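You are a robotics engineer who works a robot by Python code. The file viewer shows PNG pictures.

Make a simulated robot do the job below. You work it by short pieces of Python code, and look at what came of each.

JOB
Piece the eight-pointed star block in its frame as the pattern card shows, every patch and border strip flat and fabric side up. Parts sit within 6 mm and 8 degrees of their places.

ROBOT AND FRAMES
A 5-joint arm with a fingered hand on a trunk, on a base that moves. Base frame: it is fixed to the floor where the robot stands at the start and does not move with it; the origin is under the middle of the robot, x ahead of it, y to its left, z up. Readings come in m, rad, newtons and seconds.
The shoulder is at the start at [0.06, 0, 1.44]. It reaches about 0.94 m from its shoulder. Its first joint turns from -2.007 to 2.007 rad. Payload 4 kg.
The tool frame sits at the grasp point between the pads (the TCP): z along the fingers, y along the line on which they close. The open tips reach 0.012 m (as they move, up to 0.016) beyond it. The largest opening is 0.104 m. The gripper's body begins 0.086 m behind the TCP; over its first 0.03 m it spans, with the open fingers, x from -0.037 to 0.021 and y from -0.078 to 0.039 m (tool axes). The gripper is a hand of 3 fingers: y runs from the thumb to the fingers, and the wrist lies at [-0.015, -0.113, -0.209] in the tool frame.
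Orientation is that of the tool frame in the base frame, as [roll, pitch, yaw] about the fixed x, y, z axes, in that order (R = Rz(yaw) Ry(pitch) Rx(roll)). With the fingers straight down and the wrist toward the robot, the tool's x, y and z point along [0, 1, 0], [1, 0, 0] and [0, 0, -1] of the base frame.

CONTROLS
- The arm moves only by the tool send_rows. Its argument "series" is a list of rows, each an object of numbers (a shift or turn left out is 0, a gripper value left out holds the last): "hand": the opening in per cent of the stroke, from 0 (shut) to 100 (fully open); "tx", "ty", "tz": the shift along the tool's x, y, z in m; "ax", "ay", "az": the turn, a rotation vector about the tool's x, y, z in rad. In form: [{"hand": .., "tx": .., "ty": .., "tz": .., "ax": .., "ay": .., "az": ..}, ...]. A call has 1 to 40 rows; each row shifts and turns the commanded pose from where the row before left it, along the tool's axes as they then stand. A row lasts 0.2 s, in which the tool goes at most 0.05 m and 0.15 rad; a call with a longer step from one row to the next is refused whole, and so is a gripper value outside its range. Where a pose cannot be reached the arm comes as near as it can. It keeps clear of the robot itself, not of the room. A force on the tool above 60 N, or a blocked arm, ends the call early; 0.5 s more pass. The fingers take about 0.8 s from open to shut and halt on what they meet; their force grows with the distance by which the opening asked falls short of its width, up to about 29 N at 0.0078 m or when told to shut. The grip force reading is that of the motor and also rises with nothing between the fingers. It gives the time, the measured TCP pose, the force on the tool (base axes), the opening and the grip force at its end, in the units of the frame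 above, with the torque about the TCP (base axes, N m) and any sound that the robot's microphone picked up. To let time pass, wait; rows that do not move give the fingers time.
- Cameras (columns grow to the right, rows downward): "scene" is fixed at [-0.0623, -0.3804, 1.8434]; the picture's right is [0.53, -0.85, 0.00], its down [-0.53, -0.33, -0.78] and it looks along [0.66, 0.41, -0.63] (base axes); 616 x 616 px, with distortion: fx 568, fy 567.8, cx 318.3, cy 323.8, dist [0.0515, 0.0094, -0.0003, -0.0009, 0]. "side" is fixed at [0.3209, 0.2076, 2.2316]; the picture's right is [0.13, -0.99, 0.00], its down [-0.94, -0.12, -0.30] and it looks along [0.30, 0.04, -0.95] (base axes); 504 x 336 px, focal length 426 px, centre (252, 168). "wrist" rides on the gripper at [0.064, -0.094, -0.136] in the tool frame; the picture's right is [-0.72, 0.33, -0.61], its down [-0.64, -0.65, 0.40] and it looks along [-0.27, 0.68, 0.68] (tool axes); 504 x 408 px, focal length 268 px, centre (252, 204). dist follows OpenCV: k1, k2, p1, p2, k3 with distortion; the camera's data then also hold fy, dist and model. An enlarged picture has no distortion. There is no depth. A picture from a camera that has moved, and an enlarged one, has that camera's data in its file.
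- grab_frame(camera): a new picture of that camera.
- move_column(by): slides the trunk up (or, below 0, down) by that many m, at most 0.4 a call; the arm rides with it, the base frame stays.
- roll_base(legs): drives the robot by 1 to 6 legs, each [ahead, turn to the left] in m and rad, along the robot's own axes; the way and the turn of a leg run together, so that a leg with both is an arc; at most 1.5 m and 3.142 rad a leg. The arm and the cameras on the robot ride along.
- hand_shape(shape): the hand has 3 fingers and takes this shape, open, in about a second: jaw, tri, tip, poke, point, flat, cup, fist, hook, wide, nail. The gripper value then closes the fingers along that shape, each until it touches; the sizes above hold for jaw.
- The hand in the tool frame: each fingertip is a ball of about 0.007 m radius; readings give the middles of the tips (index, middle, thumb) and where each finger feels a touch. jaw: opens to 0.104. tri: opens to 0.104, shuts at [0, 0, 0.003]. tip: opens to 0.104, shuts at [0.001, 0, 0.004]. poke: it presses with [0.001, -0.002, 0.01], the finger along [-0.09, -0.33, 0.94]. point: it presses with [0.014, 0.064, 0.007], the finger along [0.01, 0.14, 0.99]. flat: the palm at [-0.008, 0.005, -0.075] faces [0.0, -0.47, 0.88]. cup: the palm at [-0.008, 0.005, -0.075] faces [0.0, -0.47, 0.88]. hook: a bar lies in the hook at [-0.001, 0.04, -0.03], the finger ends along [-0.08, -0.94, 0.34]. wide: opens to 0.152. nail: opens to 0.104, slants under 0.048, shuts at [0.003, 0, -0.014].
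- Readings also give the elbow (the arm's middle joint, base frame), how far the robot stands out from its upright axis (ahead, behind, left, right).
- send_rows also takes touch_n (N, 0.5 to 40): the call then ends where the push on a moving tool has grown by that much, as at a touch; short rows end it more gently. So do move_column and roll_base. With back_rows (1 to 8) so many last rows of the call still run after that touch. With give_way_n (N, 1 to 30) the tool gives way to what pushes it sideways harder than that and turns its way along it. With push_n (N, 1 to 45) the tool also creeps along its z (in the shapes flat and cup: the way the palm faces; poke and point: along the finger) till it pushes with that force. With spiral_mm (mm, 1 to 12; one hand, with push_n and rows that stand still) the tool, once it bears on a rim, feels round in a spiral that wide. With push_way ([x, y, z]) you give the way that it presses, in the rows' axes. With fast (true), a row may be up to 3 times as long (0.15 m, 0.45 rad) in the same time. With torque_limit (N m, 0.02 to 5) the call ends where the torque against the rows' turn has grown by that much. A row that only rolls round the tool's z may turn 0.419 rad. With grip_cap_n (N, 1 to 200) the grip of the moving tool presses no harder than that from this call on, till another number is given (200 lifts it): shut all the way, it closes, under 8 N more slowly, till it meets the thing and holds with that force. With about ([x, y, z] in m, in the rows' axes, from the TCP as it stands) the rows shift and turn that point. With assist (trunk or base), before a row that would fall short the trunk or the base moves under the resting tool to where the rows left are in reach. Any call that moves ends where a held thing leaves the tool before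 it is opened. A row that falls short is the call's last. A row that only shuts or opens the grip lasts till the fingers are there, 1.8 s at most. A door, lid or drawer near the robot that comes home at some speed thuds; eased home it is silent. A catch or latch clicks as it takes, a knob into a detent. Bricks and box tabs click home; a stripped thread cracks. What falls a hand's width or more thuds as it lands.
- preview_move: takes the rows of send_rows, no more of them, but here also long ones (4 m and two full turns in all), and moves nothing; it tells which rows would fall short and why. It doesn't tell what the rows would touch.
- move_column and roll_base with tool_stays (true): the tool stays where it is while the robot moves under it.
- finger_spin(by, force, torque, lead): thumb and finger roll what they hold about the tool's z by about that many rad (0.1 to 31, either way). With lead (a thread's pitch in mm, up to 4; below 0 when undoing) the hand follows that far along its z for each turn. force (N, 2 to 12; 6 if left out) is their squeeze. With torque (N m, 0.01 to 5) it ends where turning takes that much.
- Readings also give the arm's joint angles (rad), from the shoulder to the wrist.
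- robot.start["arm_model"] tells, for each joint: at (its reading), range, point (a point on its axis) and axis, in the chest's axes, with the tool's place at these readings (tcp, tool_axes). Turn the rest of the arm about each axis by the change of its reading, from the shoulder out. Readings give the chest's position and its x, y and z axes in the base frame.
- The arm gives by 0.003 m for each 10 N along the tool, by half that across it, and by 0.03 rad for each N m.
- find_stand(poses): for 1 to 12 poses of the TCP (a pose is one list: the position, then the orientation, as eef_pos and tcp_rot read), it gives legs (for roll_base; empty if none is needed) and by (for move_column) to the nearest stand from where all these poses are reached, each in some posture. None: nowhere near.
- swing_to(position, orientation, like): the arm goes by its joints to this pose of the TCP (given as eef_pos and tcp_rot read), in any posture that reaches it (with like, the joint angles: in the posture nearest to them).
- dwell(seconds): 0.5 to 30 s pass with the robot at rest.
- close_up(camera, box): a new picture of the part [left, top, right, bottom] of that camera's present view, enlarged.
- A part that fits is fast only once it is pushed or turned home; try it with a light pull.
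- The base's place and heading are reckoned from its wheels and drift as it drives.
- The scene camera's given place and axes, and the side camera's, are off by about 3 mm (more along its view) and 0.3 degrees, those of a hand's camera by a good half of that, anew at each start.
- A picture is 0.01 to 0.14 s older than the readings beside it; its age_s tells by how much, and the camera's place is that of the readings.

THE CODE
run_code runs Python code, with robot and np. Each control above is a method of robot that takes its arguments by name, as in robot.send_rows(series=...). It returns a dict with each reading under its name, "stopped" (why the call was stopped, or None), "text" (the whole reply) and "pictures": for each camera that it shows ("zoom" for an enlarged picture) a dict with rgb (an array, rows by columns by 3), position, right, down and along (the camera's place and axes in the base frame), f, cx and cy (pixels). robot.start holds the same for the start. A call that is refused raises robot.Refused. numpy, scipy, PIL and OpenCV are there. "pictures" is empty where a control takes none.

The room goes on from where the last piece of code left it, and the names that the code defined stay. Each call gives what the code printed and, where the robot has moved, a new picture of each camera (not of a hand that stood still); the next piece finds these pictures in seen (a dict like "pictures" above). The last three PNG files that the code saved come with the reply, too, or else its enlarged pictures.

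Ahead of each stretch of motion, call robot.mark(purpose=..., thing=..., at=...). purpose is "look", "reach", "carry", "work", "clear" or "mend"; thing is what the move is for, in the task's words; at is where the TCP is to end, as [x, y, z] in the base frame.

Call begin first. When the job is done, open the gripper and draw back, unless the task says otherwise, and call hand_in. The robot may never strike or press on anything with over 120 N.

Request:
begin()

```text
The code runs in /workdir/runs/start0.
t: 0.0
eef_pos: [0.1376, 0.274, 0.9564]
tcp_rot: [2.643, -0.044, 2.783]
force: [0.0, -0.1, -0.1]
wrist_torque: [0.05, -0.03, 0.02]
finger_gap: 0.1033
gripper_force: 0.1
shape: jaw
fingertips: [[0.0063, 0.0582, 0.0032], [-0.0103, 0.0588, 0.0033], [-0.0002, -0.0591, 0.0018]]
joint angles: [-1.232, 1.745, 0.0, 2.255, 0.0, -2.004, 0.049]
elbow: [0.1703, 0.307, 1.3446]
trunk travel left (down, up): [-0.953, 0.037]
robot x, y, heading: [0.0019, -0.0001, -0.002]
stands out: [0.286, 0.286, 0.391, 0.326]
chest position: [-0.0011, -0.0006, 1.4399]
chest axes: [[1.0, 0.0, 0.0], [0.0, 1.0, -0.0002], [0.0, 0.0002, 1.0]]
at 0 s; pictures: scene, wrist, side
```

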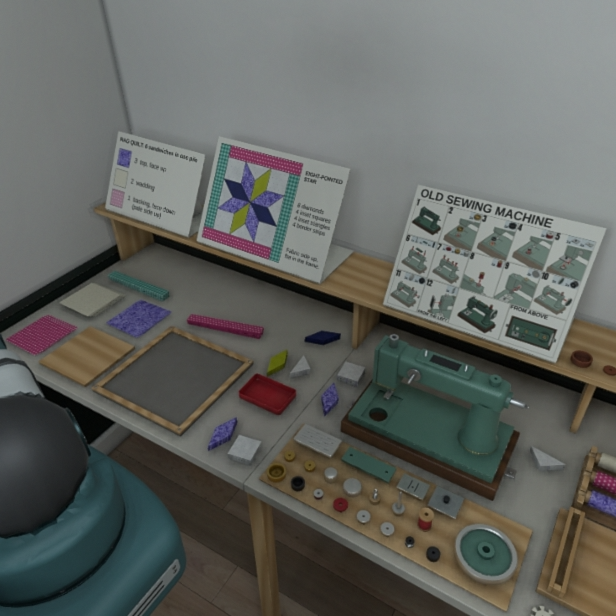

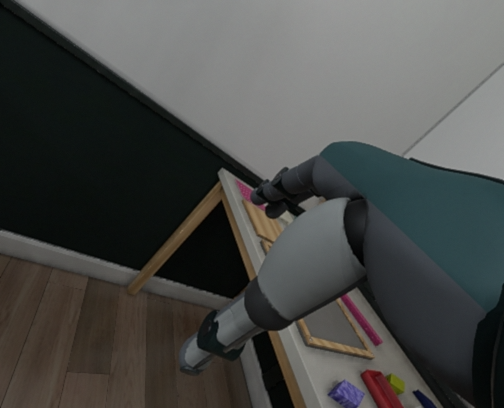

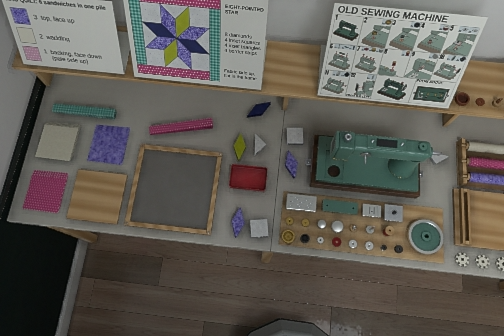

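```python
import json, os
from PIL import Image
print({k:(v if k not in('pictures',) else None) for k,v in robot.start.items() if k!='text'})
def save(p,name):
    Image.fromarray(np.asarray(p['rgb']).astype('uint8')).save(name)
r=robot.close_up(camera='scene',box=[190,125,360,295]); print(r['text']); save(r['pictures']['zoom'],'card.png')
print({k:v for k,v in r['pictures']['zoom'].items() if k!='rgb'})
r=robot.close_up(camera='side',box=[115,80,325,250]); save(r['pictures']['zoom'],'s1.png')
r=robot.close_up(camera='scene',box=[180,300,380,500]); save(r['pictures']['zoom'],'s2.png')
```

```text
{'stopped': None, 't': 0.0, 'eef_pos': [0.1376, 0.274, 0.9564], 'tcp_rot': [2.643, -0.044, 2.783], 'force': [0.0, -0.1, -0.1], 'wrist_torque': [0.05, -0.03, 0.02], 'finger_gap': 0.1033, 'gripper_force': 0.1, 'shape': 'jaw', 'fingertips': [[0.0063, 0.0582, 0.0032], [-0.0103, 0.0588, 0.0033], [-0.0002, -0.0591, 0.0018]], 'joint angles': [-1.232, 1.745, 0.0, 2.255, 0.0, -2.004, 0.049], 'elbow': [0.1703, 0.307, 1.3446], 'trunk travel left (down, up)': [-0.953, 0.037], 'robot x, y, heading': [0.0019, -0.0001, -0.002], 'stands out': [0.286, 0.286, 0.391, 0.326], 'chest position': [-0.0011, -0.0006, 1.4399], 'chest axes': [[1.0, 0.0, 0.0], [0.0, 1.0, -0.0002], [0.0, 0.0002, 1.0]], 'pictures': None, 'arm_model': {'at': [-1.2322, 1.74481, 0.0, 2.25584, 0.0, -2.00346, 0.04887], 'range': [[-1.95477, 1.95477], [-0.31416, 2.70526], [0.0, 0.0], [0.03491, 2.56563], [0.0, 0.0], [-2.00713, 2.00713], [-3.00197, 3.00197]], 'point': [[0.06, -0.0003, -0.0999], [0.06, -0.0003, 0.0001], [0.0933, 0.0943, -0.0175], [0.1689, 0.3089, -0.0954], [0.1485, 0.2509, -0.1979], [0.0878, 0.0787, -0.3554], [0.109, 0.1388, -0.3844]], 'axis': [[0.0, 0.0002, -1.0], [-0.9432, 0.3322, 0.0001], [0.0, 0.0, 0.0], [-0.9432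, 0.3322, 0.0001], [0.0, 0.0, 0.0], [-0.9432, 0.3322, 0.0001], [0.3024, 0.8588, -0.4135]], 'slides': [False, False, False, False, False, False, False], 'tcp': [0.1384, 0.273, -0.4842], 'tool_axes': [[-0.9354, 0.3508, 0.0445], [0.3284, 0.815, 0.4775], [0.1313, 0.4612, -0.8775]]}}
3.63 times; it has an f, cx and cy of its own
{'position': array([-0.0623, -0.3804,  1.8434]), 'right': array([ 0.5287, -0.8488,  0.    ]), 'down': array([-0.5347, -0.3331, -0.7766]), 'along': array([ 0.6592,  0.4106, -0.63  ]), 'f': 2062.9, 'cx': 464.4, 'cy': 718.6, 'age_s': 0.015}
at 0 s; pictures: card.png, s1.png, s2.png
```

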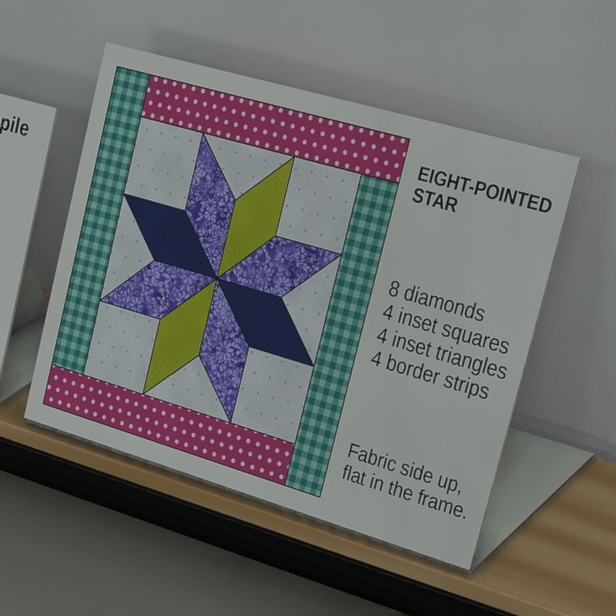

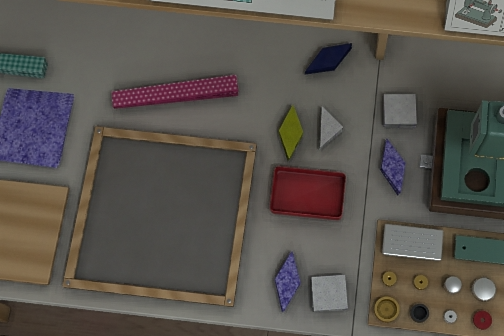

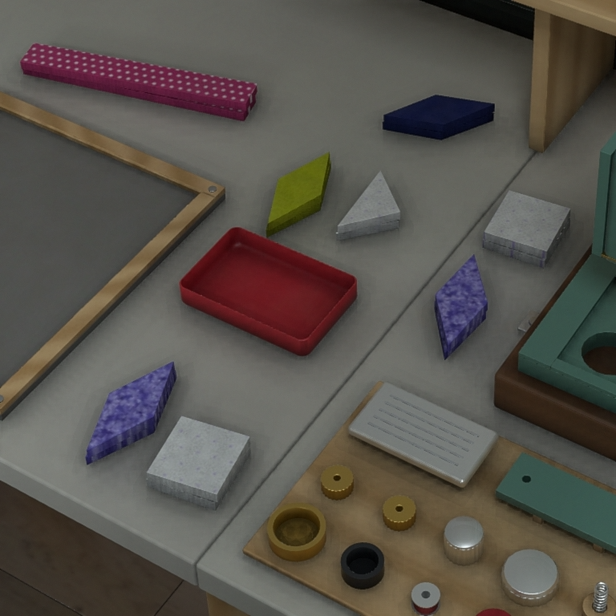

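```python
Z={}
def cu(cam,box,name=None):
    r=robot.close_up(camera=cam,box=box); p=r['pictures']['zoom']
    if name: Z[name]=p
    return p
def sheet(ps,name,cols=2):
    ims=[np.asarray(p['rgb'] if isinstance(p,dict) else p).astype('uint8') for p in ps]
    h=max(i.shape[0] for i in ims); w=max(i.shape[1] for i in ims)
    rows=(len(ims)+cols-1)//cols
    S=np.zeros((rows*h,cols*w,3),'uint8')
    for k,i in enumerate(ims):
        S[(k//cols)*h:(k//cols)*h+i.shape[0],(k%cols)*w:(k%cols)*w+i.shape[1]]=i
    Image.fromarray(S).save(name)
a=cu('scene',[185,390,285,490],'a')
b=cu('scene',[255,315,355,415],'b')
c=cu('scene',[295,340,395,440],'c')
d=cu('scene',[495,410,595,510],'d')
sheet([a,b,c,d],'s1.png')
e=cu('scene',[175,280,275,380],'e')
f=cu('scene',[90,240,190,340],'f')
g=cu('scene',[85,345,185,445],'g')
h=cu('scene',[165,320,265,420],'h')
sheet([e,f,g,h],'s2.png')
```

```text
at 0 s; pictures: s1.png, s2.png
```

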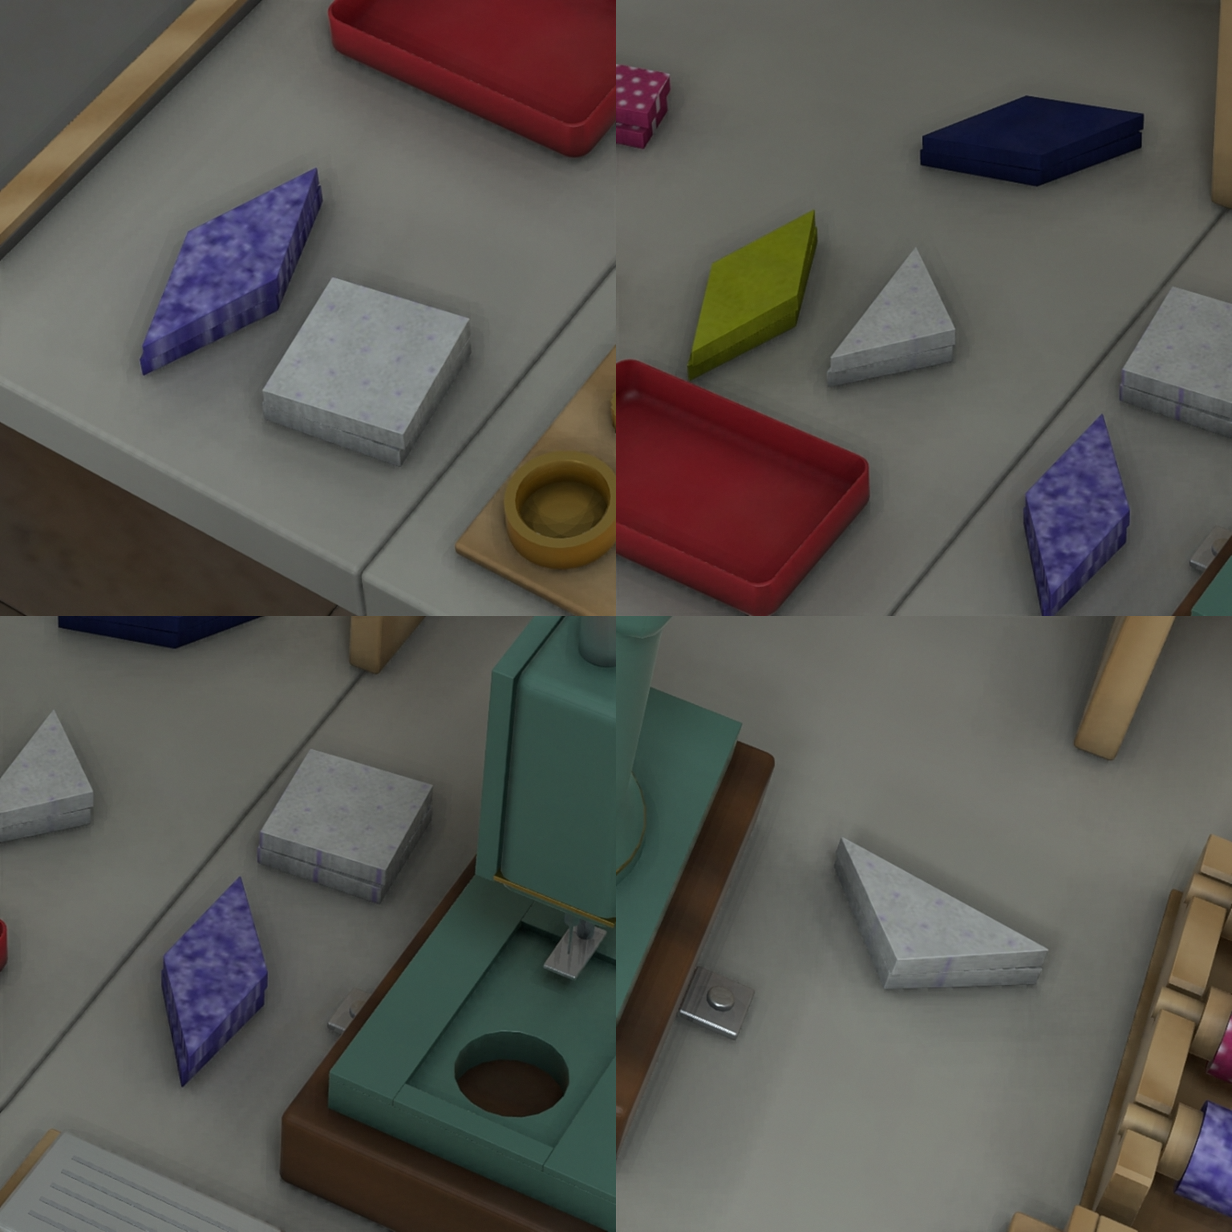

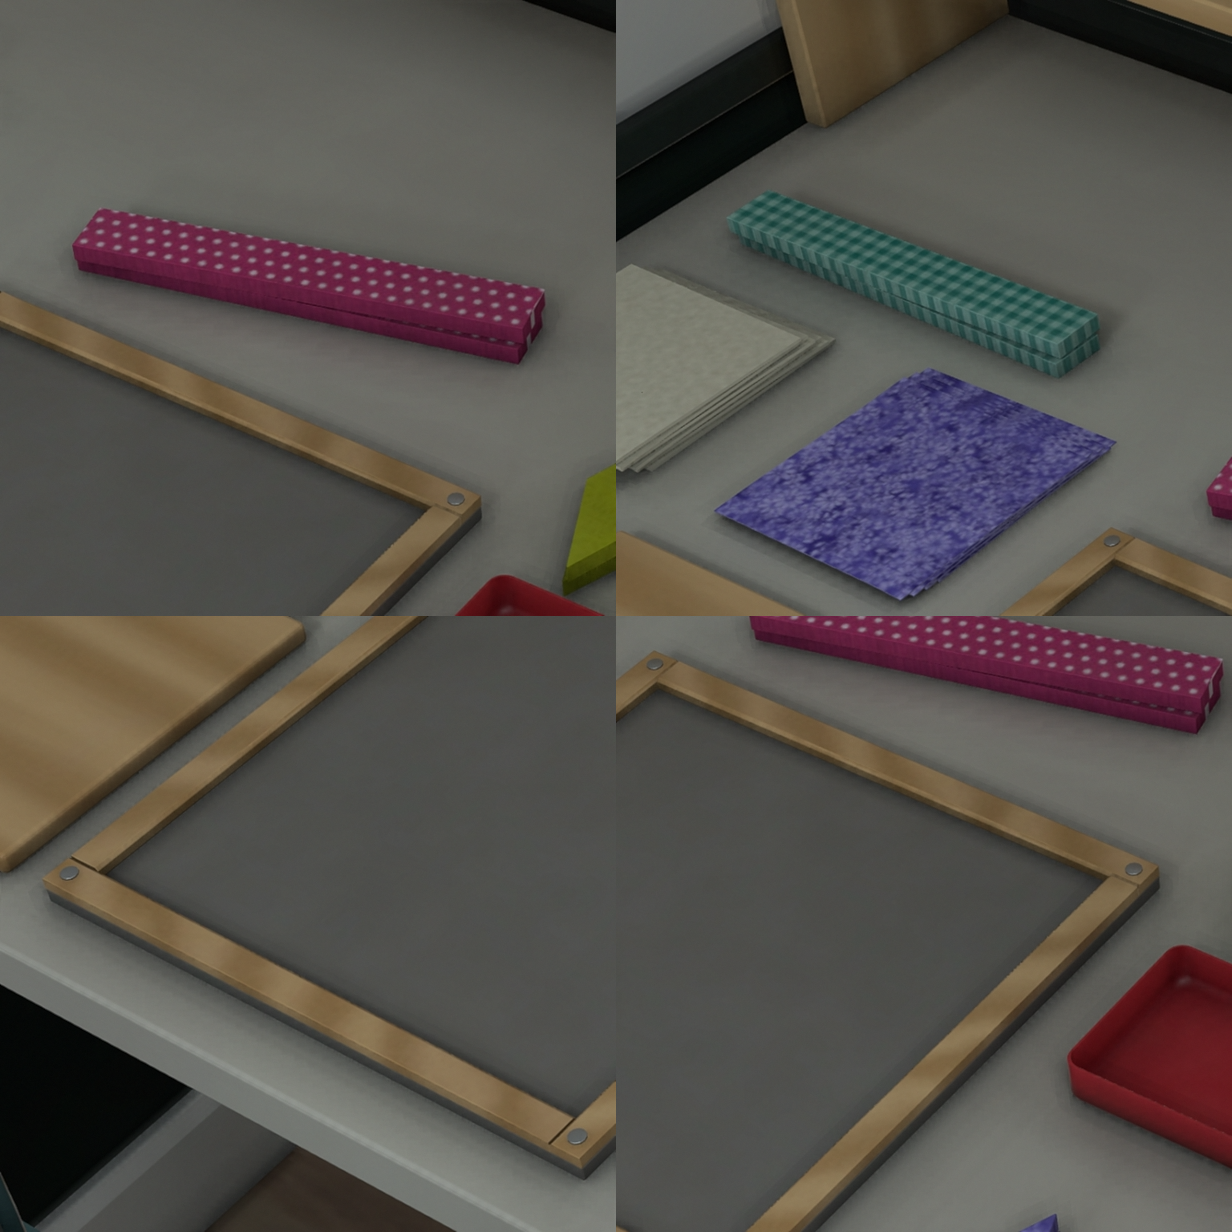

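```python
sa=cu('side',[205,190,289,246],'sa')
sb=cu('side',[215,95,299,151],'sb')
sc=cu('side',[225,125,309,181],'sc')
sd=cu('side',[400,130,484,186],'sd')
se=cu('side',[140,100,224,156],'se')
sf=cu('side',[42,85,126,141],'sf')
sheet([sa,sb,sc,sd,se,sf],'s1.png')
sg=cu('side',[110,135,194,191],'sg')
sh=cu('side',[160,135,244,191],'sh')
si=cu('side',[110,190,194,246],'si')
sj=cu('side',[160,190,244,246],'sj')
sheet([sg,sh,si,sj],'s2.png')
for k in Z: print(k,Z[k]['rgb'].shape,Z[k]['f'],Z[k]['cx'],Z[k]['cy'])
print(Z['sa']['position'],Z['sa']['right'],Z['sa']['down'],Z['sa']['along'])
```

```text
a (616, 616, 3) 3511.4 820.5 -407.6
b (616, 616, 3) 3499.7 389.8 54.2
c (616, 616, 3) 3499.7 143.6 -99.5
d (616, 616, 3) 3523.2 -1082.8 -528.4
e (616, 616, 3) 3499.7 880.9 269.8
f (616, 616, 3) 3514.3 1402.6 516.0
g (616, 616, 3) 3514.3 1432.6 -130.4
h (616, 616, 3) 3505.5 943.0 23.1
sa (336, 504, 3) 2554.7 282.0 -132.0
sb (336, 504, 3) 2554.7 222.0 438.0
sc (336, 504, 3) 2554.7 162.0 258.0
sd (336, 504, 3) 2554.7 -888.0 228.0
se (336, 504, 3) 2554.7 672.0 408.0
sf (336, 504, 3) 2554.7 1260.0 498.0
sg (336, 504, 3) 2554.7 852.0 198.0
sh (336, 504, 3) 2554.7 552.0 198.0
si (336, 504, 3) 2554.7 852.0 -132.0
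sj (336, 504, 3) 2554.7 552.0 -132.0
[0.3209 0.2076 2.2316] [ 0.131  -0.9914  0.    ] [-0.945  -0.1249 -0.3023] [ 0.2997  0.0396 -0.9532]
at 0 s; pictures: s1.png, s2.png
```

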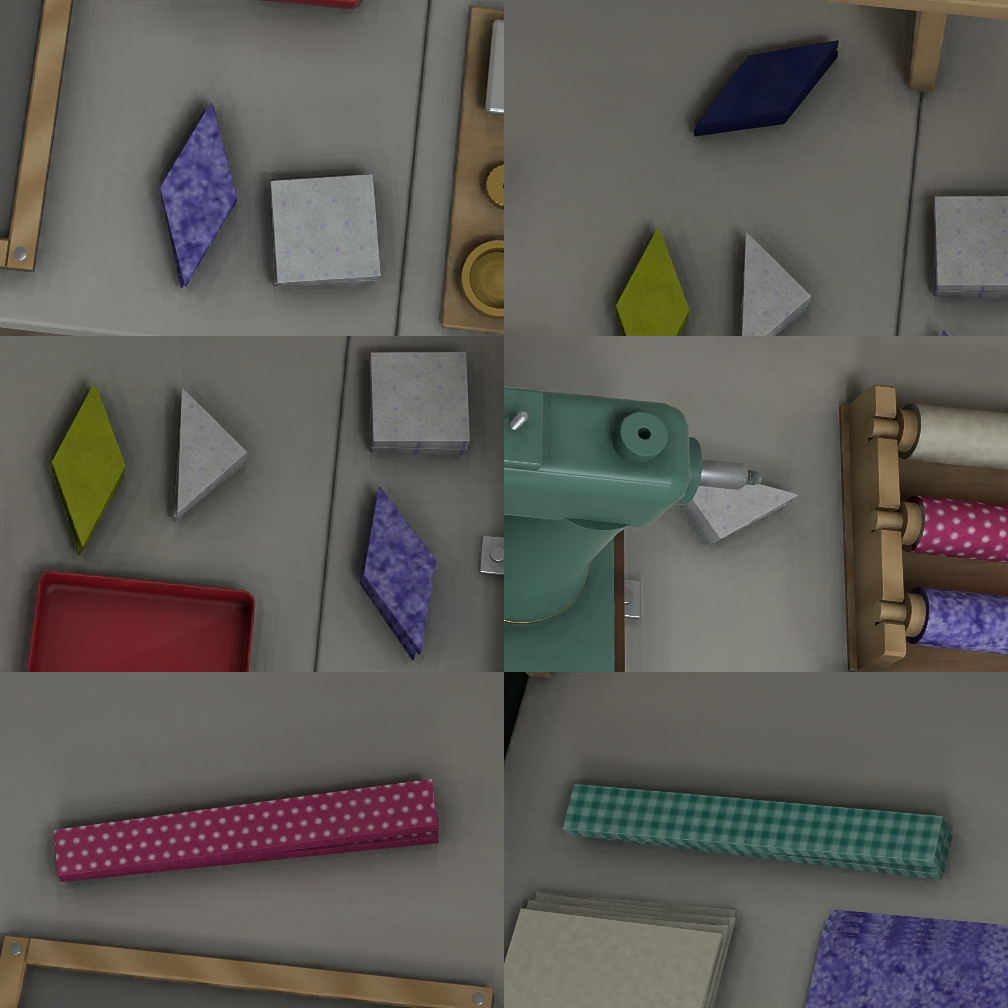

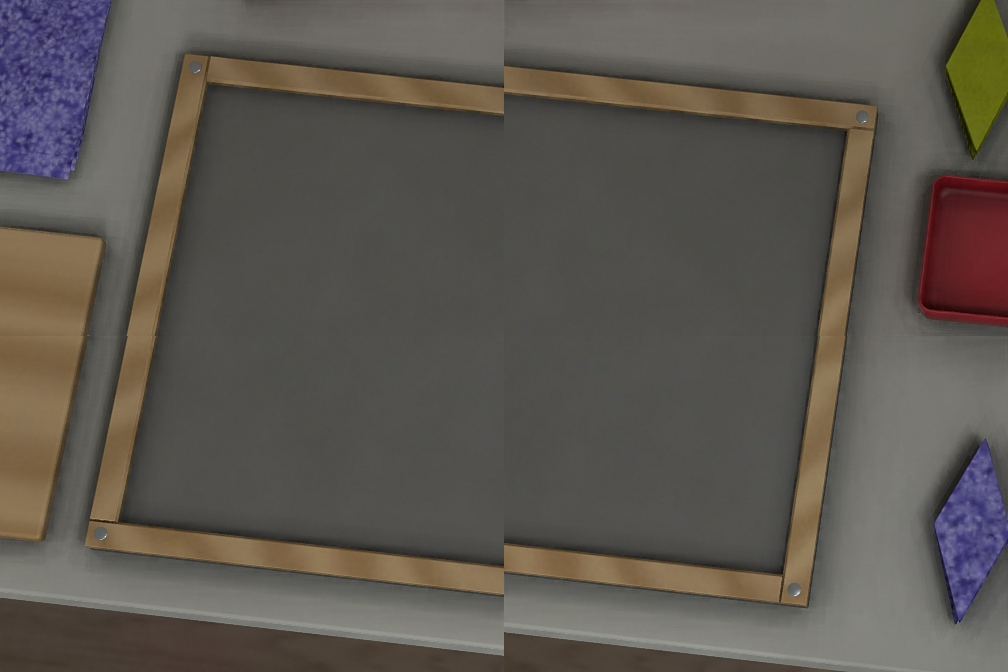

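```python
np.set_printoptions(precision=4,suppress=True,linewidth=160)
def ray(p,u,v):
    d=np.array(p['along'])+np.array(p['right'])*(u-p['cx'])/p['f']+np.array(p['down'])*(v-p['cy'])/p['f']
    return np.array(p['position'],float),d/np.linalg.norm(d)
def onz(p,u,v,z):
    o,d=ray(p,u,v); return o+d*(z-o[2])/d[2]
def proj(p,X):
    X=np.atleast_2d(X)-np.array(p['position']); z=X@np.array(p['along'])
    return np.c_[p['cx']+p['f']*(X@np.array(p['right']))/z,p['cy']+p['f']*(X@np.array(p['down']))/z]
def tri(obs):
    A=np.zeros((3,3));b=np.zeros(3);rs=[]
    for p,u,v in obs:
        o,d=ray(Z[p] if isinstance(p,str) else p,u,v);M=np.eye(3)-np.outer(d,d);A+=M;b+=M@o;rs.append((o,M))
    X=np.linalg.solve(A,b); return X,[np.linalg.norm(M@(X-o)) for o,M in rs]
T={
'scrFL':[('h',655-616,664-616),('sg',195,68)],
'scrFR':[('h',1133-616,869-616),('sh',862-504,117)],
'scrNL':[('g',69,873-616),('si',100,534-336)],
'scrNR':[('g',577,1137-616),('sj',794-504,590-336)],
'sq1 FL':[('a',332,278),('sa',271,181)],
'sq1 FR':[('a',470,319),('sa',373,174)],
'sq1 NR':[('a',404,433),('sa',381,276)],
'sq1 NL':[('a',263,393),('sa',277,282)],
'p1 F':[('a',318,168),('sa',211,102)],
'p1 N':[('a',141,346),('sa',184,286)],
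'p1 L':[('a',188,232),('sa',160,189)],
'p1 R':[('a',277,278),('sa',237,199)],
'g F':[('b',815-616,209),('sc',95,383-336)],
'g L':[('b',712-616,263),('sc',52,462-336)],
'g R':[('b',798-616,295),('sc',126,465-336)],
'sq2 FL':[('c',311,750-616),('sc',371,352-336)],
'sq2 FR':[('c',433,786-616),('sc',467,352-336)],
'sq2 NR':[('c',384,869-616),('sc',470,440-336)],
'sq2 NL':[('c',259,832-616),('sc',372,441-336)],
't2 R':[('d',1048-616,949-616),('sd',798-504,495-336)],
't2 N':[('d',896-616,961-616),('sd',720-504,538-336)],
'pk FL':[('e',101,209),('se',54,829-672)],
'pk FR':[('e',545,290),('se',432,779-672)],
'tl FL':[('f',766-616,191),('sf',574-504,784-672)],
'tl FR':[('f',1098-616,316),('sf',942-504,816-672)],
}
for k,o in T.items():
    X,e=tri(o); print(k,X,np.round(e,4))
```

```text
scrFL [0.8096 0.6745 0.7749] [0.001 0.001]
scrFR [0.8143 0.3905 0.7766] [0.0006 0.0006]
scrNL [0.5261 0.6695 0.7758] [0.0013 0.0013]
scrNR [0.5307 0.3851 0.7777] [0.0012 0.0012]
sq1 FL [0.5897 0.2489 0.7832] [0.0008 0.0008]
sq1 FR [0.6013 0.1915 0.7838] [0.0009 0.0009]
sq1 NR [0.544  0.1798 0.7855] [0.0012 0.0012]
sq1 NL [0.5334 0.2378 0.7814] [0.001 0.001]
p1 F [0.6314 0.2892 0.7824] [0.0012 0.0012]
p1 N [0.5242 0.2893 0.7846] [0.0014 0.0014]
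p1 L [0.5772 0.3108 0.784 ] [0.0014 0.0014]
p1 R [0.5771 0.2664 0.7847] [0.0014 0.0014]
g F [0.9056 0.3257 0.7829] [0.0006 0.0006]
g L [0.8512 0.3444 0.7828] [0.0006 0.0006]
g R [0.8551 0.3    0.7822] [0.0003 0.0003]
sq2 FL [0.948  0.1611 0.7817] [0. 0.]
sq2 FR [0.9547 0.103  0.7836] [0.0003 0.0003]
sq2 NR [0.8969 0.0958 0.785 ] [0.0003 0.0003]
sq2 NL [0.89   0.1541 0.7824] [0.0002 0.0002]
t2 R [ 0.9095 -0.4266  0.7895] [0.0003 0.0003]
t2 N [ 0.8768 -0.3811  0.7875] [0.0004 0.0004]
pk FL [0.8894 0.6667 0.7776] [0.0004 0.0004]
pk FR [0.9515 0.4407 0.7806] [0.0002 0.0002]
tl FL [0.9326 1.0422 0.776 ] [0.0001 0.0001]
tl FR [0.9419 0.8079 0.7757] [0.0004 0.0004]
at 0 s; pictures: none, as the robot has not moved
```

```python
S0=robot.start['pictures']
sd0=S0['side']; sc0=S0['scene']; wr0=S0['wrist']
print({k:v for k,v in sc0.items() if k!='rgb'})
print({k:v for k,v in wr0.items() if k!='rgb'})
for uv in [(8,221),(45,85),(270,252),(500,277)]:
    print(uv,onz(sd0,*uv,0.762))
for uv in [(55,336),(78,243),(95,240),(243,330),(280,320),(310,325)]:
    print('floor',uv,onz(sd0,*uv,0.0))
a=cu('side',[0,168,252,336]);b=cu('side',[200,168,452,336])
sheet([a,b],'s1.png')
a=cu('scene',[0,316,300,616]);b=cu('wrist',[100,100,400,408])
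sheet([a,b],'s2.png')
```

```text
{'position': array([-0.0623, -0.3804,  1.8434]), 'right': array([ 0.5287, -0.8488,  0.    ]), 'down': array([-0.5347, -0.3331, -0.7766]), 'along': array([ 0.6592,  0.4106, -0.63  ]), 'f': 568.0, 'cx': 318.3, 'cy': 323.8, 'fy': 567.8, 'dist': array([ 0.0515,  0.0094, -0.0003, -0.0009,  0.    ]), 'model': 'radial', 'age_s': 0.015}
{'position': array([0.029 , 0.1562, 1.032 ]), 'right': array([ 0.6997, -0.2694,  0.6618]), 'down': array([ 0.4381, -0.57  , -0.6951]), 'along': array([ 0.5645,  0.7763, -0.2808]), 'f': 267.8, 'cx': 252.0, 'cy': 204.0, 'age_s': 0.037}
(8, 221) [0.4796 1.0859 0.762 ]
(45, 85) [1.0115 1.1047 0.762 ]
(270, 252) [0.4933 0.1685 0.762 ]
(500, 277) [ 0.5121 -0.6049  0.762 ]
floor (55, 336) [0.0426 1.1419 0.    ]
floor (78, 243) [0.4977 1.1449 0.    ]
floor (95, 240) [0.5244 1.0609 0.    ]
floor (243, 330) [0.1901 0.2348 0.    ]
floor (280, 320) [0.2599 0.06   0.    ]
floor (310, 325) [ 0.2561 -0.089   0.    ]
at 0 s; pictures: s1.png, s2.png
```

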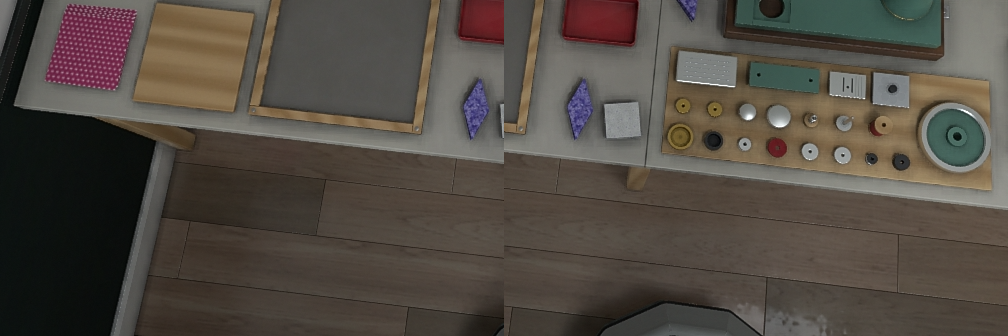

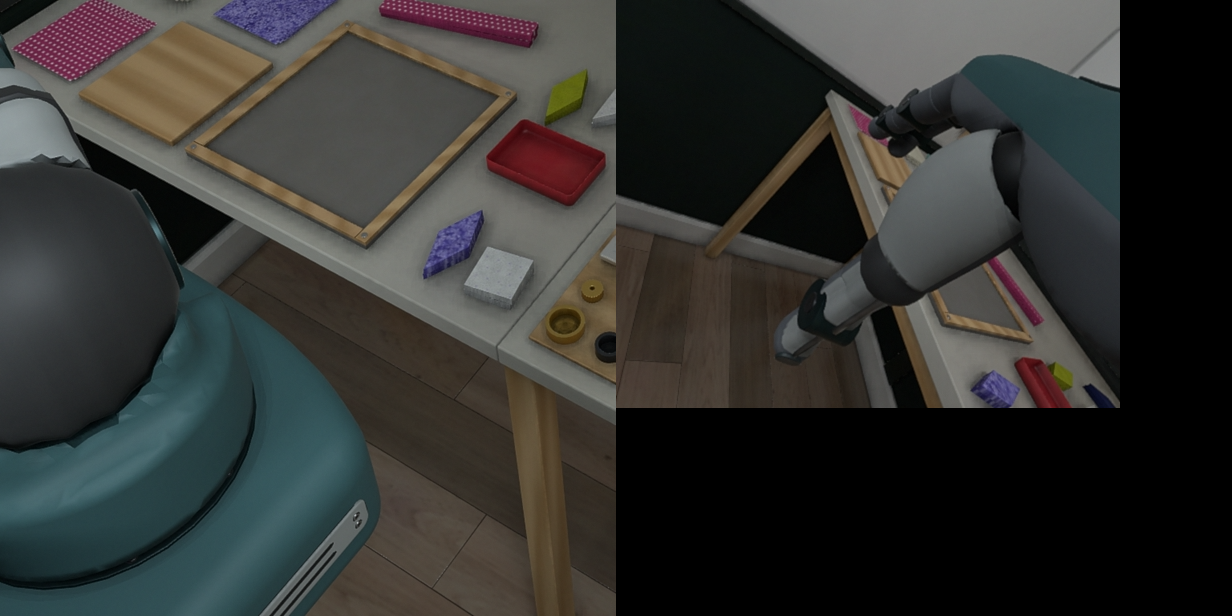

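```python
import time
from scipy.spatial.transform import Rotation as Rot
from scipy.optimize import least_squares
import cv2
w1=cu('wrist',[290,320,395,405],'w1')
w2=cu('wrist',[345,335,450,408],'w2')
w3=cu('wrist',[235,160,319,228],'w3')
w4=cu('wrist',[160,295,265,380],'w4')
sheet([w1,w2,w3,w4],'s1.png')
k=cu('scene',[195,130,315,270],'card2'); 
save(k,'s2.png')
print(k['rgb'].shape)
```

```text
(616, 616, 3)
at 0 s; pictures: s1.png, s2.png
```

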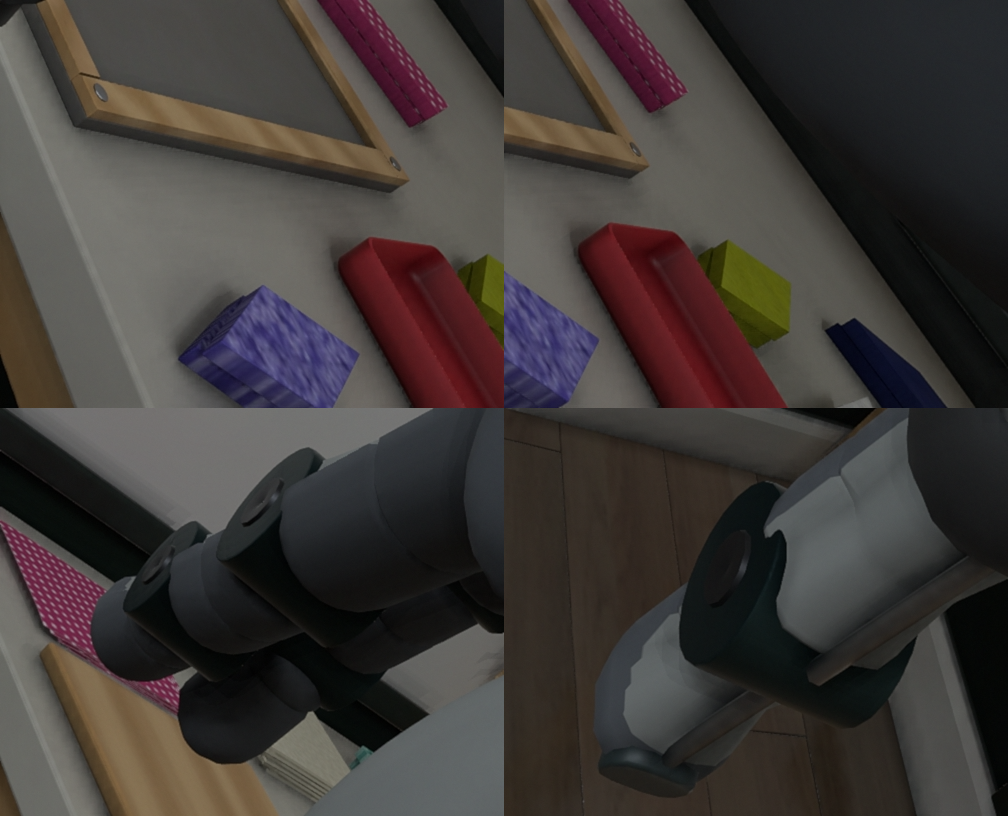

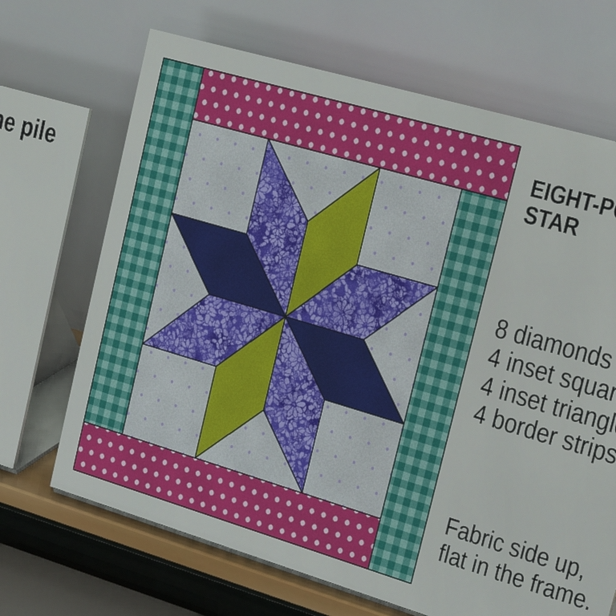

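```python
def R2(a): return np.array([[np.cos(a),-np.sin(a)],[np.sin(a),np.cos(a)]])
D=np.deg2rad
def shape(kind,sz):
    if kind=='dia':
        s=sz[0]; return np.array([[s*np.cos(D(22.5)),0],[0,s*np.sin(D(22.5))],[-s*np.cos(D(22.5)),0],[0,-s*np.sin(D(22.5))]])
    if kind=='sq':
        s=sz[0]/2; return np.array([[s,s],[-s,s],[-s,-s],[s,-s]])
    if kind=='tri':  # apex along +x, centroid origin; sz = leg
        h=sz[0]/np.sqrt(2); return np.array([[2*h/3,0],[-h/3,h],[-h/3,-h]])
    if kind=='strip':
        l,w=sz[0]/2,sz[1]/2; return np.array([[l,w],[-l,w],[-l,-w],[l,-w]])
def place(P,pose,z):
    Q=P@R2(pose[2]).T+np.array(pose[:2]); return np.c_[Q,np.full(len(Q),z)]
# clicked corners: (object, vertex index, picture, u, v)
OBS=[
('scr',0,'h',39,48),('scr',0,'sg',195,68),('scr',3,'h',517,253),('scr',3,'sh',358,117),
('scr',1,'g',69,257),('scr',1,'si',100,198),('scr',2,'g',577,521),('scr',2,'sj',290,254),
('scr',2,'w1',100,92),('scr',3,'w1',395,164),
('sq1',0,'a',332,278),('sq1',0,'sa',271,181),('sq1',3,'a',470,319),('sq1',3,'sa',373,174),
('sq1',2,'a',404,433),('sq1',2,'sa',381,276),('sq1',1,'a',263,393),('sq1',1,'sa',277,282),
('p1',0,'a',318,168),('p1',0,'sa',211,102),('p1',2,'a',141,346),('p1',2,'sa',184,286),
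('p1',1,'a',188,232),('p1',1,'sa',160,189),('p1',3,'a',277,278),('p1',3,'sa',237,199),
('p1',1,'w1',262,286),('p1',0,'w1',359,355),('p1',2,'w1',202,352),
('g',0,'b',199,209),('g',0,'sc',95,47),('g',1,'b',96,263),('g',1,'sc',52,126),('g',3,'b',182,295),('g',3,'sc',126,129),('g',2,'b',75,351),('g',2,'sc',81,210),
('sq2',0,'c',311,134),('sq2',0,'sc',371,16),('sq2',3,'c',433,170),('sq2',3,'sc',467,16),('sq2',2,'c',384,253),('sq2',2,'sc',470,104),('sq2',1,'c',259,216),('sq2',1,'sc',372,105),
('p2',0,'c',241,260),('p2',0,'sc',381,149),('p2',1,'c',162,349),('p2',1,'sc',363,240),('p2',3,'c',268,356),('p2',3,'sc',437,223),('p2',2,'c',184,447),('p2',2,'sc',418,316),
('n',0,'b',528,114),('n',0,'sb',334,40),('n',1,'b',412,96),('n',1,'sb',244,55),('n',2,'b',306,136),('n',2,'sb',192,127),('n',3,'b',425,155),('n',3,'sb',283,112),
('t1',0,'b',339,329),('t1',0,'sc',247,117),('t1',1,'b',301,247),('t1',1,'sc',182,52),('t1',2,'b',214,358),('t1',2,'sc',177,174),
('t2',0,'d',280,345),('t2',0,'sd',216,202),('t2',1,'d',432,333),('t2',1,'sd',294,159),('t2',2,'d',227,221),
('pk',1,'e',101,209),('pk',1,'se',54,157),('pk',0,'e',545,290),('pk',0,'se',432,107),('pk',2,'e',73,246),('pk',2,'se',57,203),('pk',3,'e',527,328),('pk',3,'se',436,152),
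('tl',1,'f',150,191),('tl',1,'sf',70,112),('tl',0,'f',482,316),('tl',0,'sf',438,144),('tl',2,'f',111,218),('tl',2,'sf',61,157),('tl',3,'f',443,348),('tl',3,'sf',430,190),
]
KIND=dict(scr='sq',sq1='sq',sq2='sq',p1='dia',p2='dia',g='dia',n='dia',t1='tri',t2='tri',pk='strip',tl='strip')
P0=dict(scr=[.67,.53,D(1)],sq1=[.567,.214,D(11)],sq2=[.92,.13,D(7)],p1=[.577,.289,0],p2=[.81,.13,D(17)],g=[.853,.323,D(4)],n=[1.03,.27,D(-47)],t1=[.86,.255,D(-85)],t2=[.9,-.38,D(185)],pk=[.905,.55,D(-75)],tl=[.92,.925,D(-88)])
names=list(P0)
def camof(n): return 'side' if n[0]=='s' else ('wrist' if n[0]=='w' else 'scene')
def corr(p,c):
    Rm=Rot.from_rotvec(c[3:]).as_matrix(); q=dict(p)
    q['position']=np.array(p['position'])+c[:3]
    for k in('right','down','along'): q[k]=Rm@np.array(p[k])
    return q
def unpack(x):
    cams=dict(scene=x[0:6],side=x[6:12],wrist=x[12:18]); zt,zs=x[18:20]
    SZ=dict(dia=[x[20]],sq=[x[21]],tri=[x[22]],strip=[x[23],x[24]]); ss=x[25]
    poses={n:x[26+3*i:29+3*i] for i,n in enumerate(names)}
    return cams,zt,zs,SZ,ss,poses
def res(x):
    cams,zt,zs,SZ,ss,poses=unpack(x); r=[]
    for o,i,pn,u,v in OBS:
        X=place(shape(KIND[o],[ss] if o=='scr' else SZ[KIND[o]]),poses[o],zs if o=='scr' else zt)[i]
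        r+=list(proj(corr(Z[pn],cams[camof(pn)]),X)[0]-[u,v])
    for k,s in(('scene',1),('side',1),('wrist',.6)):
        r+=list(cams[k][:3]/(.003*s))+list(cams[k][3:]/(D(.25)*s))
    return np.array(r)
x0=np.r_[np.zeros(18),.78,.775,.0585,.0585,.0585,.234,.029,.284,np.concatenate([P0[n] for n in names])]
sol=least_squares(res,x0,x_scale=1e-3,loss='soft_l1')
cams,zt,zs,SZ,ss,poses=unpack(sol.x)
print(cams,zt,zs,SZ,ss)
for n in names: print(n,poses[n][:2],np.rad2deg(poses[n][2]))
r=res(sol.x); print('rms',r[:2*len(OBS)].std())
for k,o in enumerate(OBS):
    if np.hypot(*r[2*k:2*k+2])>2: print(o,r[2*k:2*k+2])
C=np.linalg.inv(sol.jac.T@sol.jac); print('sd',np.sqrt(np.diag(C))[18:29])
```

```text
{'scene': array([-0.0051, -0.0044, -0.0002,  0.0019, -0.002 , -0.0002]), 'side': array([ 0.0011, -0.0001, -0.0017,  0.0007, -0.0015,  0.0016]), 'wrist': array([ 0.0006,  0.0011,  0.0006,  0.0004, -0.0014,  0.0005])} 0.7771230635647236 0.7725836499707383 {'dia': [np.float64(0.05812167482418808)], 'sq': [np.float64(0.05857001417537078)], 'tri': [np.float64(0.05709964674451233)], 'strip': [np.float64(0.2345400506502679), np.float64(0.030370555968707597)]} 0.2846219716517662
scr [0.6728 0.5325] 1.0701738178625675
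sq1 [0.5703 0.2163] 11.699790193717334
sq2 [0.9278 0.1302] 7.340055349744578
p1 [0.581  0.2914] -0.17255618931904307
p2 [0.816 0.131] 18.458566160375188
g [0.8579 0.325 ] 3.815228690389537
n [1.0155 0.2747] -49.14132955899027
t1 [0.8753 0.2577] -84.92949383531457
t2 [ 0.9116 -0.3877] 170.89009668800594
pk [0.9088 0.5517] -73.96843959719698
tl [0.9228 0.9251] -87.82838365442927
rms 1.838290588505278
('p1', 2, 'w1', 202, 352) [16.3531 -9.0648]
('p2', 1, 'c', 162, 349) [ 0.6224 -9.0719]
('p2', 3, 'c', 268, 356) [-1.6465  1.869 ]
('p2', 3, 'sc', 437, 223) [-1.506   2.6649]
('p2', 2, 'c', 184, 447) [ 1.6879 -4.7626]
('n', 1, 'b', 412, 96) [-2.1512 -0.2548]
('n', 3, 'sb', 283, 112) [ 0.4185 -2.1853]
('pk', 3, 'e', 527, 328) [-3.4829  0.7325]
('tl', 1, 'f', 150, 191) [2.4735 0.2867]
('tl', 2, 'sf', 61, 157) [-2.204  -0.0822]
('tl', 3, 'f', 443, 348) [-0.6261 -2.5853]
sd [0.0035 0.0036 0.0003 0.0003 0.0004 0.001  0.0005 0.0011 0.0043 0.0031 0.0025]
at 0 s; pictures: none, as the robot has not moved
```

```python
from scipy.ndimage import map_coordinates, gaussian_filter1d
CAL=dict(scene=cams['scene'].copy(),side=cams['side'].copy())
ZC={n:corr(Z[n],cams[camof(n)]) for n in Z if n!='card2'}
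def samp(p,uv):
    im=np.asarray(p['rgb']).astype(float)
    return np.stack([map_coordinates(im[...,c],[uv[:,1]-.5,uv[:,0]-.5],order=1,mode='nearest') for c in range(3)],1)
def draw(p,polys,scale=1,cols=None):
    im=np.ascontiguousarray(np.asarray(p['rgb']).astype('uint8'))
    if scale!=1: im=cv2.resize(im,None,fx=scale,fy=scale,interpolation=cv2.INTER_CUBIC)
    for k,P in enumerate(polys):
        uv=proj(p,P)*scale-.5
        if np.abs(uv).max()>2e4: continue
        cv2.polylines(im,[np.round(uv*16).astype(np.int32)],True,(cols[k] if cols else (255,255,0)),1,cv2.LINE_AA,4)
    return im
FR=poses['scr'].copy()
def fw(xy,z,F=None):
    F=FR if F is None else F
    return place(np.atleast_2d(xy),F,z)
import matplotlib; matplotlib.use('Agg')
import matplotlib.pyplot as plt
fig,ax=plt.subplots(4,2,figsize=(14,12))
for j,(nm,n,tn,pics) in enumerate([('far',[1,0],[0,1],['sg','sh','h']),('near',[-1,0],[0,1],['si','sj','g']),('left',[0,1],[1,0],['sg','si','g']),('right',[0,-1],[1,0],['sh','sj','h'])]):
    for pn in pics:
        p=ZC[pn]; ds=np.arange(.120,.165,.0001); acc=[]
        for t in np.linspace(-.12,.12,49):
            uv=proj(p,fw(np.outer(ds,n)+t*np.array(tn),0.7720))
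            h,w=p['rgb'].shape[:2]
            if uv.min()<1 or uv[:,0].max()>w-1 or uv[:,1].max()>h-1: continue
            acc.append(samp(p,uv))
        a=np.mean(acc,0); ax[j,0].plot(ds*1000,a[:,0],label=pn); ax[j,1].plot(ds*1000,a[:,0]-a[:,2],label=pn)
    for k in(0,1): ax[j,k].set_title(nm); ax[j,k].legend(); ax[j,k].set_xticks(np.arange(120,166,2)); ax[j,k].grid()
plt.tight_layout(); plt.savefig('s1.png',dpi=85); plt.close()
ims=[]
for pn,objs in[('a',['p1','sq1']),('c',['p2','sq2']),('d',['t2']),('e',['pk'])]:
    pol=[]
    for o in objs:
        pol.append(place(shape(KIND[o],SZ[KIND[o]]),poses[o],zt)); pol.append(place(shape(KIND[o],SZ[KIND[o]]),poses[o],zt-.018))
    ims.append(draw(ZC[pn],pol))
sheet(ims,'s2.png')
```

```text
Traceback (most recent call last):
  File "code8", line 20, in <module>
    import matplotlib; matplotlib.use('Agg')
    ^^^^^^^^^^^^^^^^^
ModuleNotFoundError: No module named 'matplotlib'
at 0 s; pictures: none, as the robot has not moved
```

```python
def rect(p,center,z,half=(.03,.03),res=.0001,F=None):
    # top view in frame axes: up=+x, right=-y
    nx=int(round(2*half[0]/res)); ny=int(round(2*half[1]/res))
    gx=center[0]+half[0]-(np.arange(nx)+.5)*res; gy=center[1]+half[1]-(np.arange(ny)+.5)*res
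    G=np.stack(np.meshgrid(gx,gy,indexing='ij'),-1).reshape(-1,2)
    X=fw(G,z,F); uv=proj(p,X)
    im=np.asarray(p['rgb']).astype('uint8')
    return cv2.remap(im,(uv[:,0]-.5).reshape(nx,ny).astype('float32'),(uv[:,1]-.5).reshape(nx,ny).astype('float32'),cv2.INTER_CUBIC)
for j,(nm,n,tn,pics) in enumerate([('far',[1,0],[0,1],['sg','sh','h']),('near',[-1,0],[0,1],['si','sj','g']),('left',[0,1],[1,0],['sg','si','g']),('right',[0,-1],[1,0],['sh','sj','h'])]):
    for pn in pics:
        p=ZC[pn]; ds=np.arange(.125,.162,.0001); acc=[]
        for t in np.linspace(-.12,.12,97):
            uv=proj(p,fw(np.outer(ds,n)+t*np.array(tn),0.7720))
            h,w=p['rgb'].shape[:2]
            if uv.min()<1 or uv[:,0].max()>w-1 or uv[:,1].max()>h-1: continue
            acc.append(samp(p,uv))
        a=np.mean(acc,0); g=gaussian_filter1d(a[:,0],2,order=1); g2=gaussian_filter1d(a[:,0]-a[:,2],2,order=1)
        pk=[(round(ds[i]*1000,1),round(g[i]*10)) for i in range(1,len(g)-1) if abs(g[i])>.6 and abs(g[i])>=abs(g[i-1]) and abs(g[i])>abs(g[i+1])]
        pk2=[(round(ds[i]*1000,1),round(g2[i]*10)) for i in range(1,len(g)-1) if abs(g2[i])>.6 and abs(g2[i])>=abs(g2[i-1]) and abs(g2[i])>abs(g2[i+1])]
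        print(nm,pn,[(float(a),b) for a,b in pk],'|',[(float(a),b) for a,b in pk2])
ims=[]
for pn,objs in[('a',['p1','sq1']),('c',['p2','sq2']),('d',['t2']),('e',['pk'])]:
    pol=[]
    for o in objs:
        pol.append(place(shape(KIND[o],SZ[KIND[o]]),poses[o],zt)); pol.append(place(shape(KIND[o],SZ[KIND[o]]),poses[o],zt-.018))
    ims.append(draw(ZC[pn],pol))
sheet(ims,'s2.png')
```

```text
far sg [(132.7, 21), (134.2, 54), (136.5, -10), (150.5, -63), (152.4, 11), (153.4, 9)] | [(133.0, 19), (150.7, -23)]
far sh [(132.8, 20), (134.2, 54), (136.6, -9), (150.6, -61), (152.5, 10), (153.4, 9), (154.6, 6)] | [(133.1, 18), (150.7, -23)]
far h [(130.0, 17), (133.3, 41), (136.3, -9), (150.2, -21), (155.2, 7)] | [(129.7, 15), (133.2, 10), (150.5, -22)]
near si [(129.8, -6), (130.7, -7), (134.3, 36), (135.4, 52), (149.2, 6), (150.1, -51), (150.7, -48), (151.8, 25)] | [(134.4, 23), (150.6, -29)]
near sj [(129.8, -6), (130.7, -7), (134.3, 35), (135.4, 55), (149.1, 6), (150.1, -52), (150.7, -49), (151.8, 28)] | [(134.3, 23), (150.6, -28)]
near g [(132.4, -6), (135.4, 51), (149.4, 7), (150.3, -30), (153.5, -37), (157.6, 29), (159.4, 6)] | [(135.2, 30), (150.5, -8), (153.4, -28)]
left sg [(132.5, 12), (133.7, 51), (135.6, 13), (150.1, -68), (153.3, 12), (155.3, 10), (158.2, 6)] | [(132.7, 18), (150.2, -26)]
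left si [(133.7, 53), (135.5, 12), (150.1, -70), (153.1, 12), (155.1, 9), (155.8, 8)] | [(132.7, 19), (150.2, -27)]
left g [(128.4, -9), (129.4, 16), (133.0, 45), (150.3, -20)] | [(129.0, 13), (133.0, 11), (150.4, -23)]
right sh [(133.2, -17), (134.6, 48), (135.8, 40), (150.5, -63), (151.9, 28)] | [(134.7, 21), (150.9, -25)]
right sj [(133.3, -18), (134.7, 49), (135.9, 43), (150.7, -65), (152.0, 36)] | [(134.8, 24), (151.0, -27)]
right h [(135.9, 49), (150.8, -42), (155.0, -24), (159.9, 30)] | [(135.8, 28), (150.9, -9), (154.6, -19)]
at 0 s; pictures: s2.png
```

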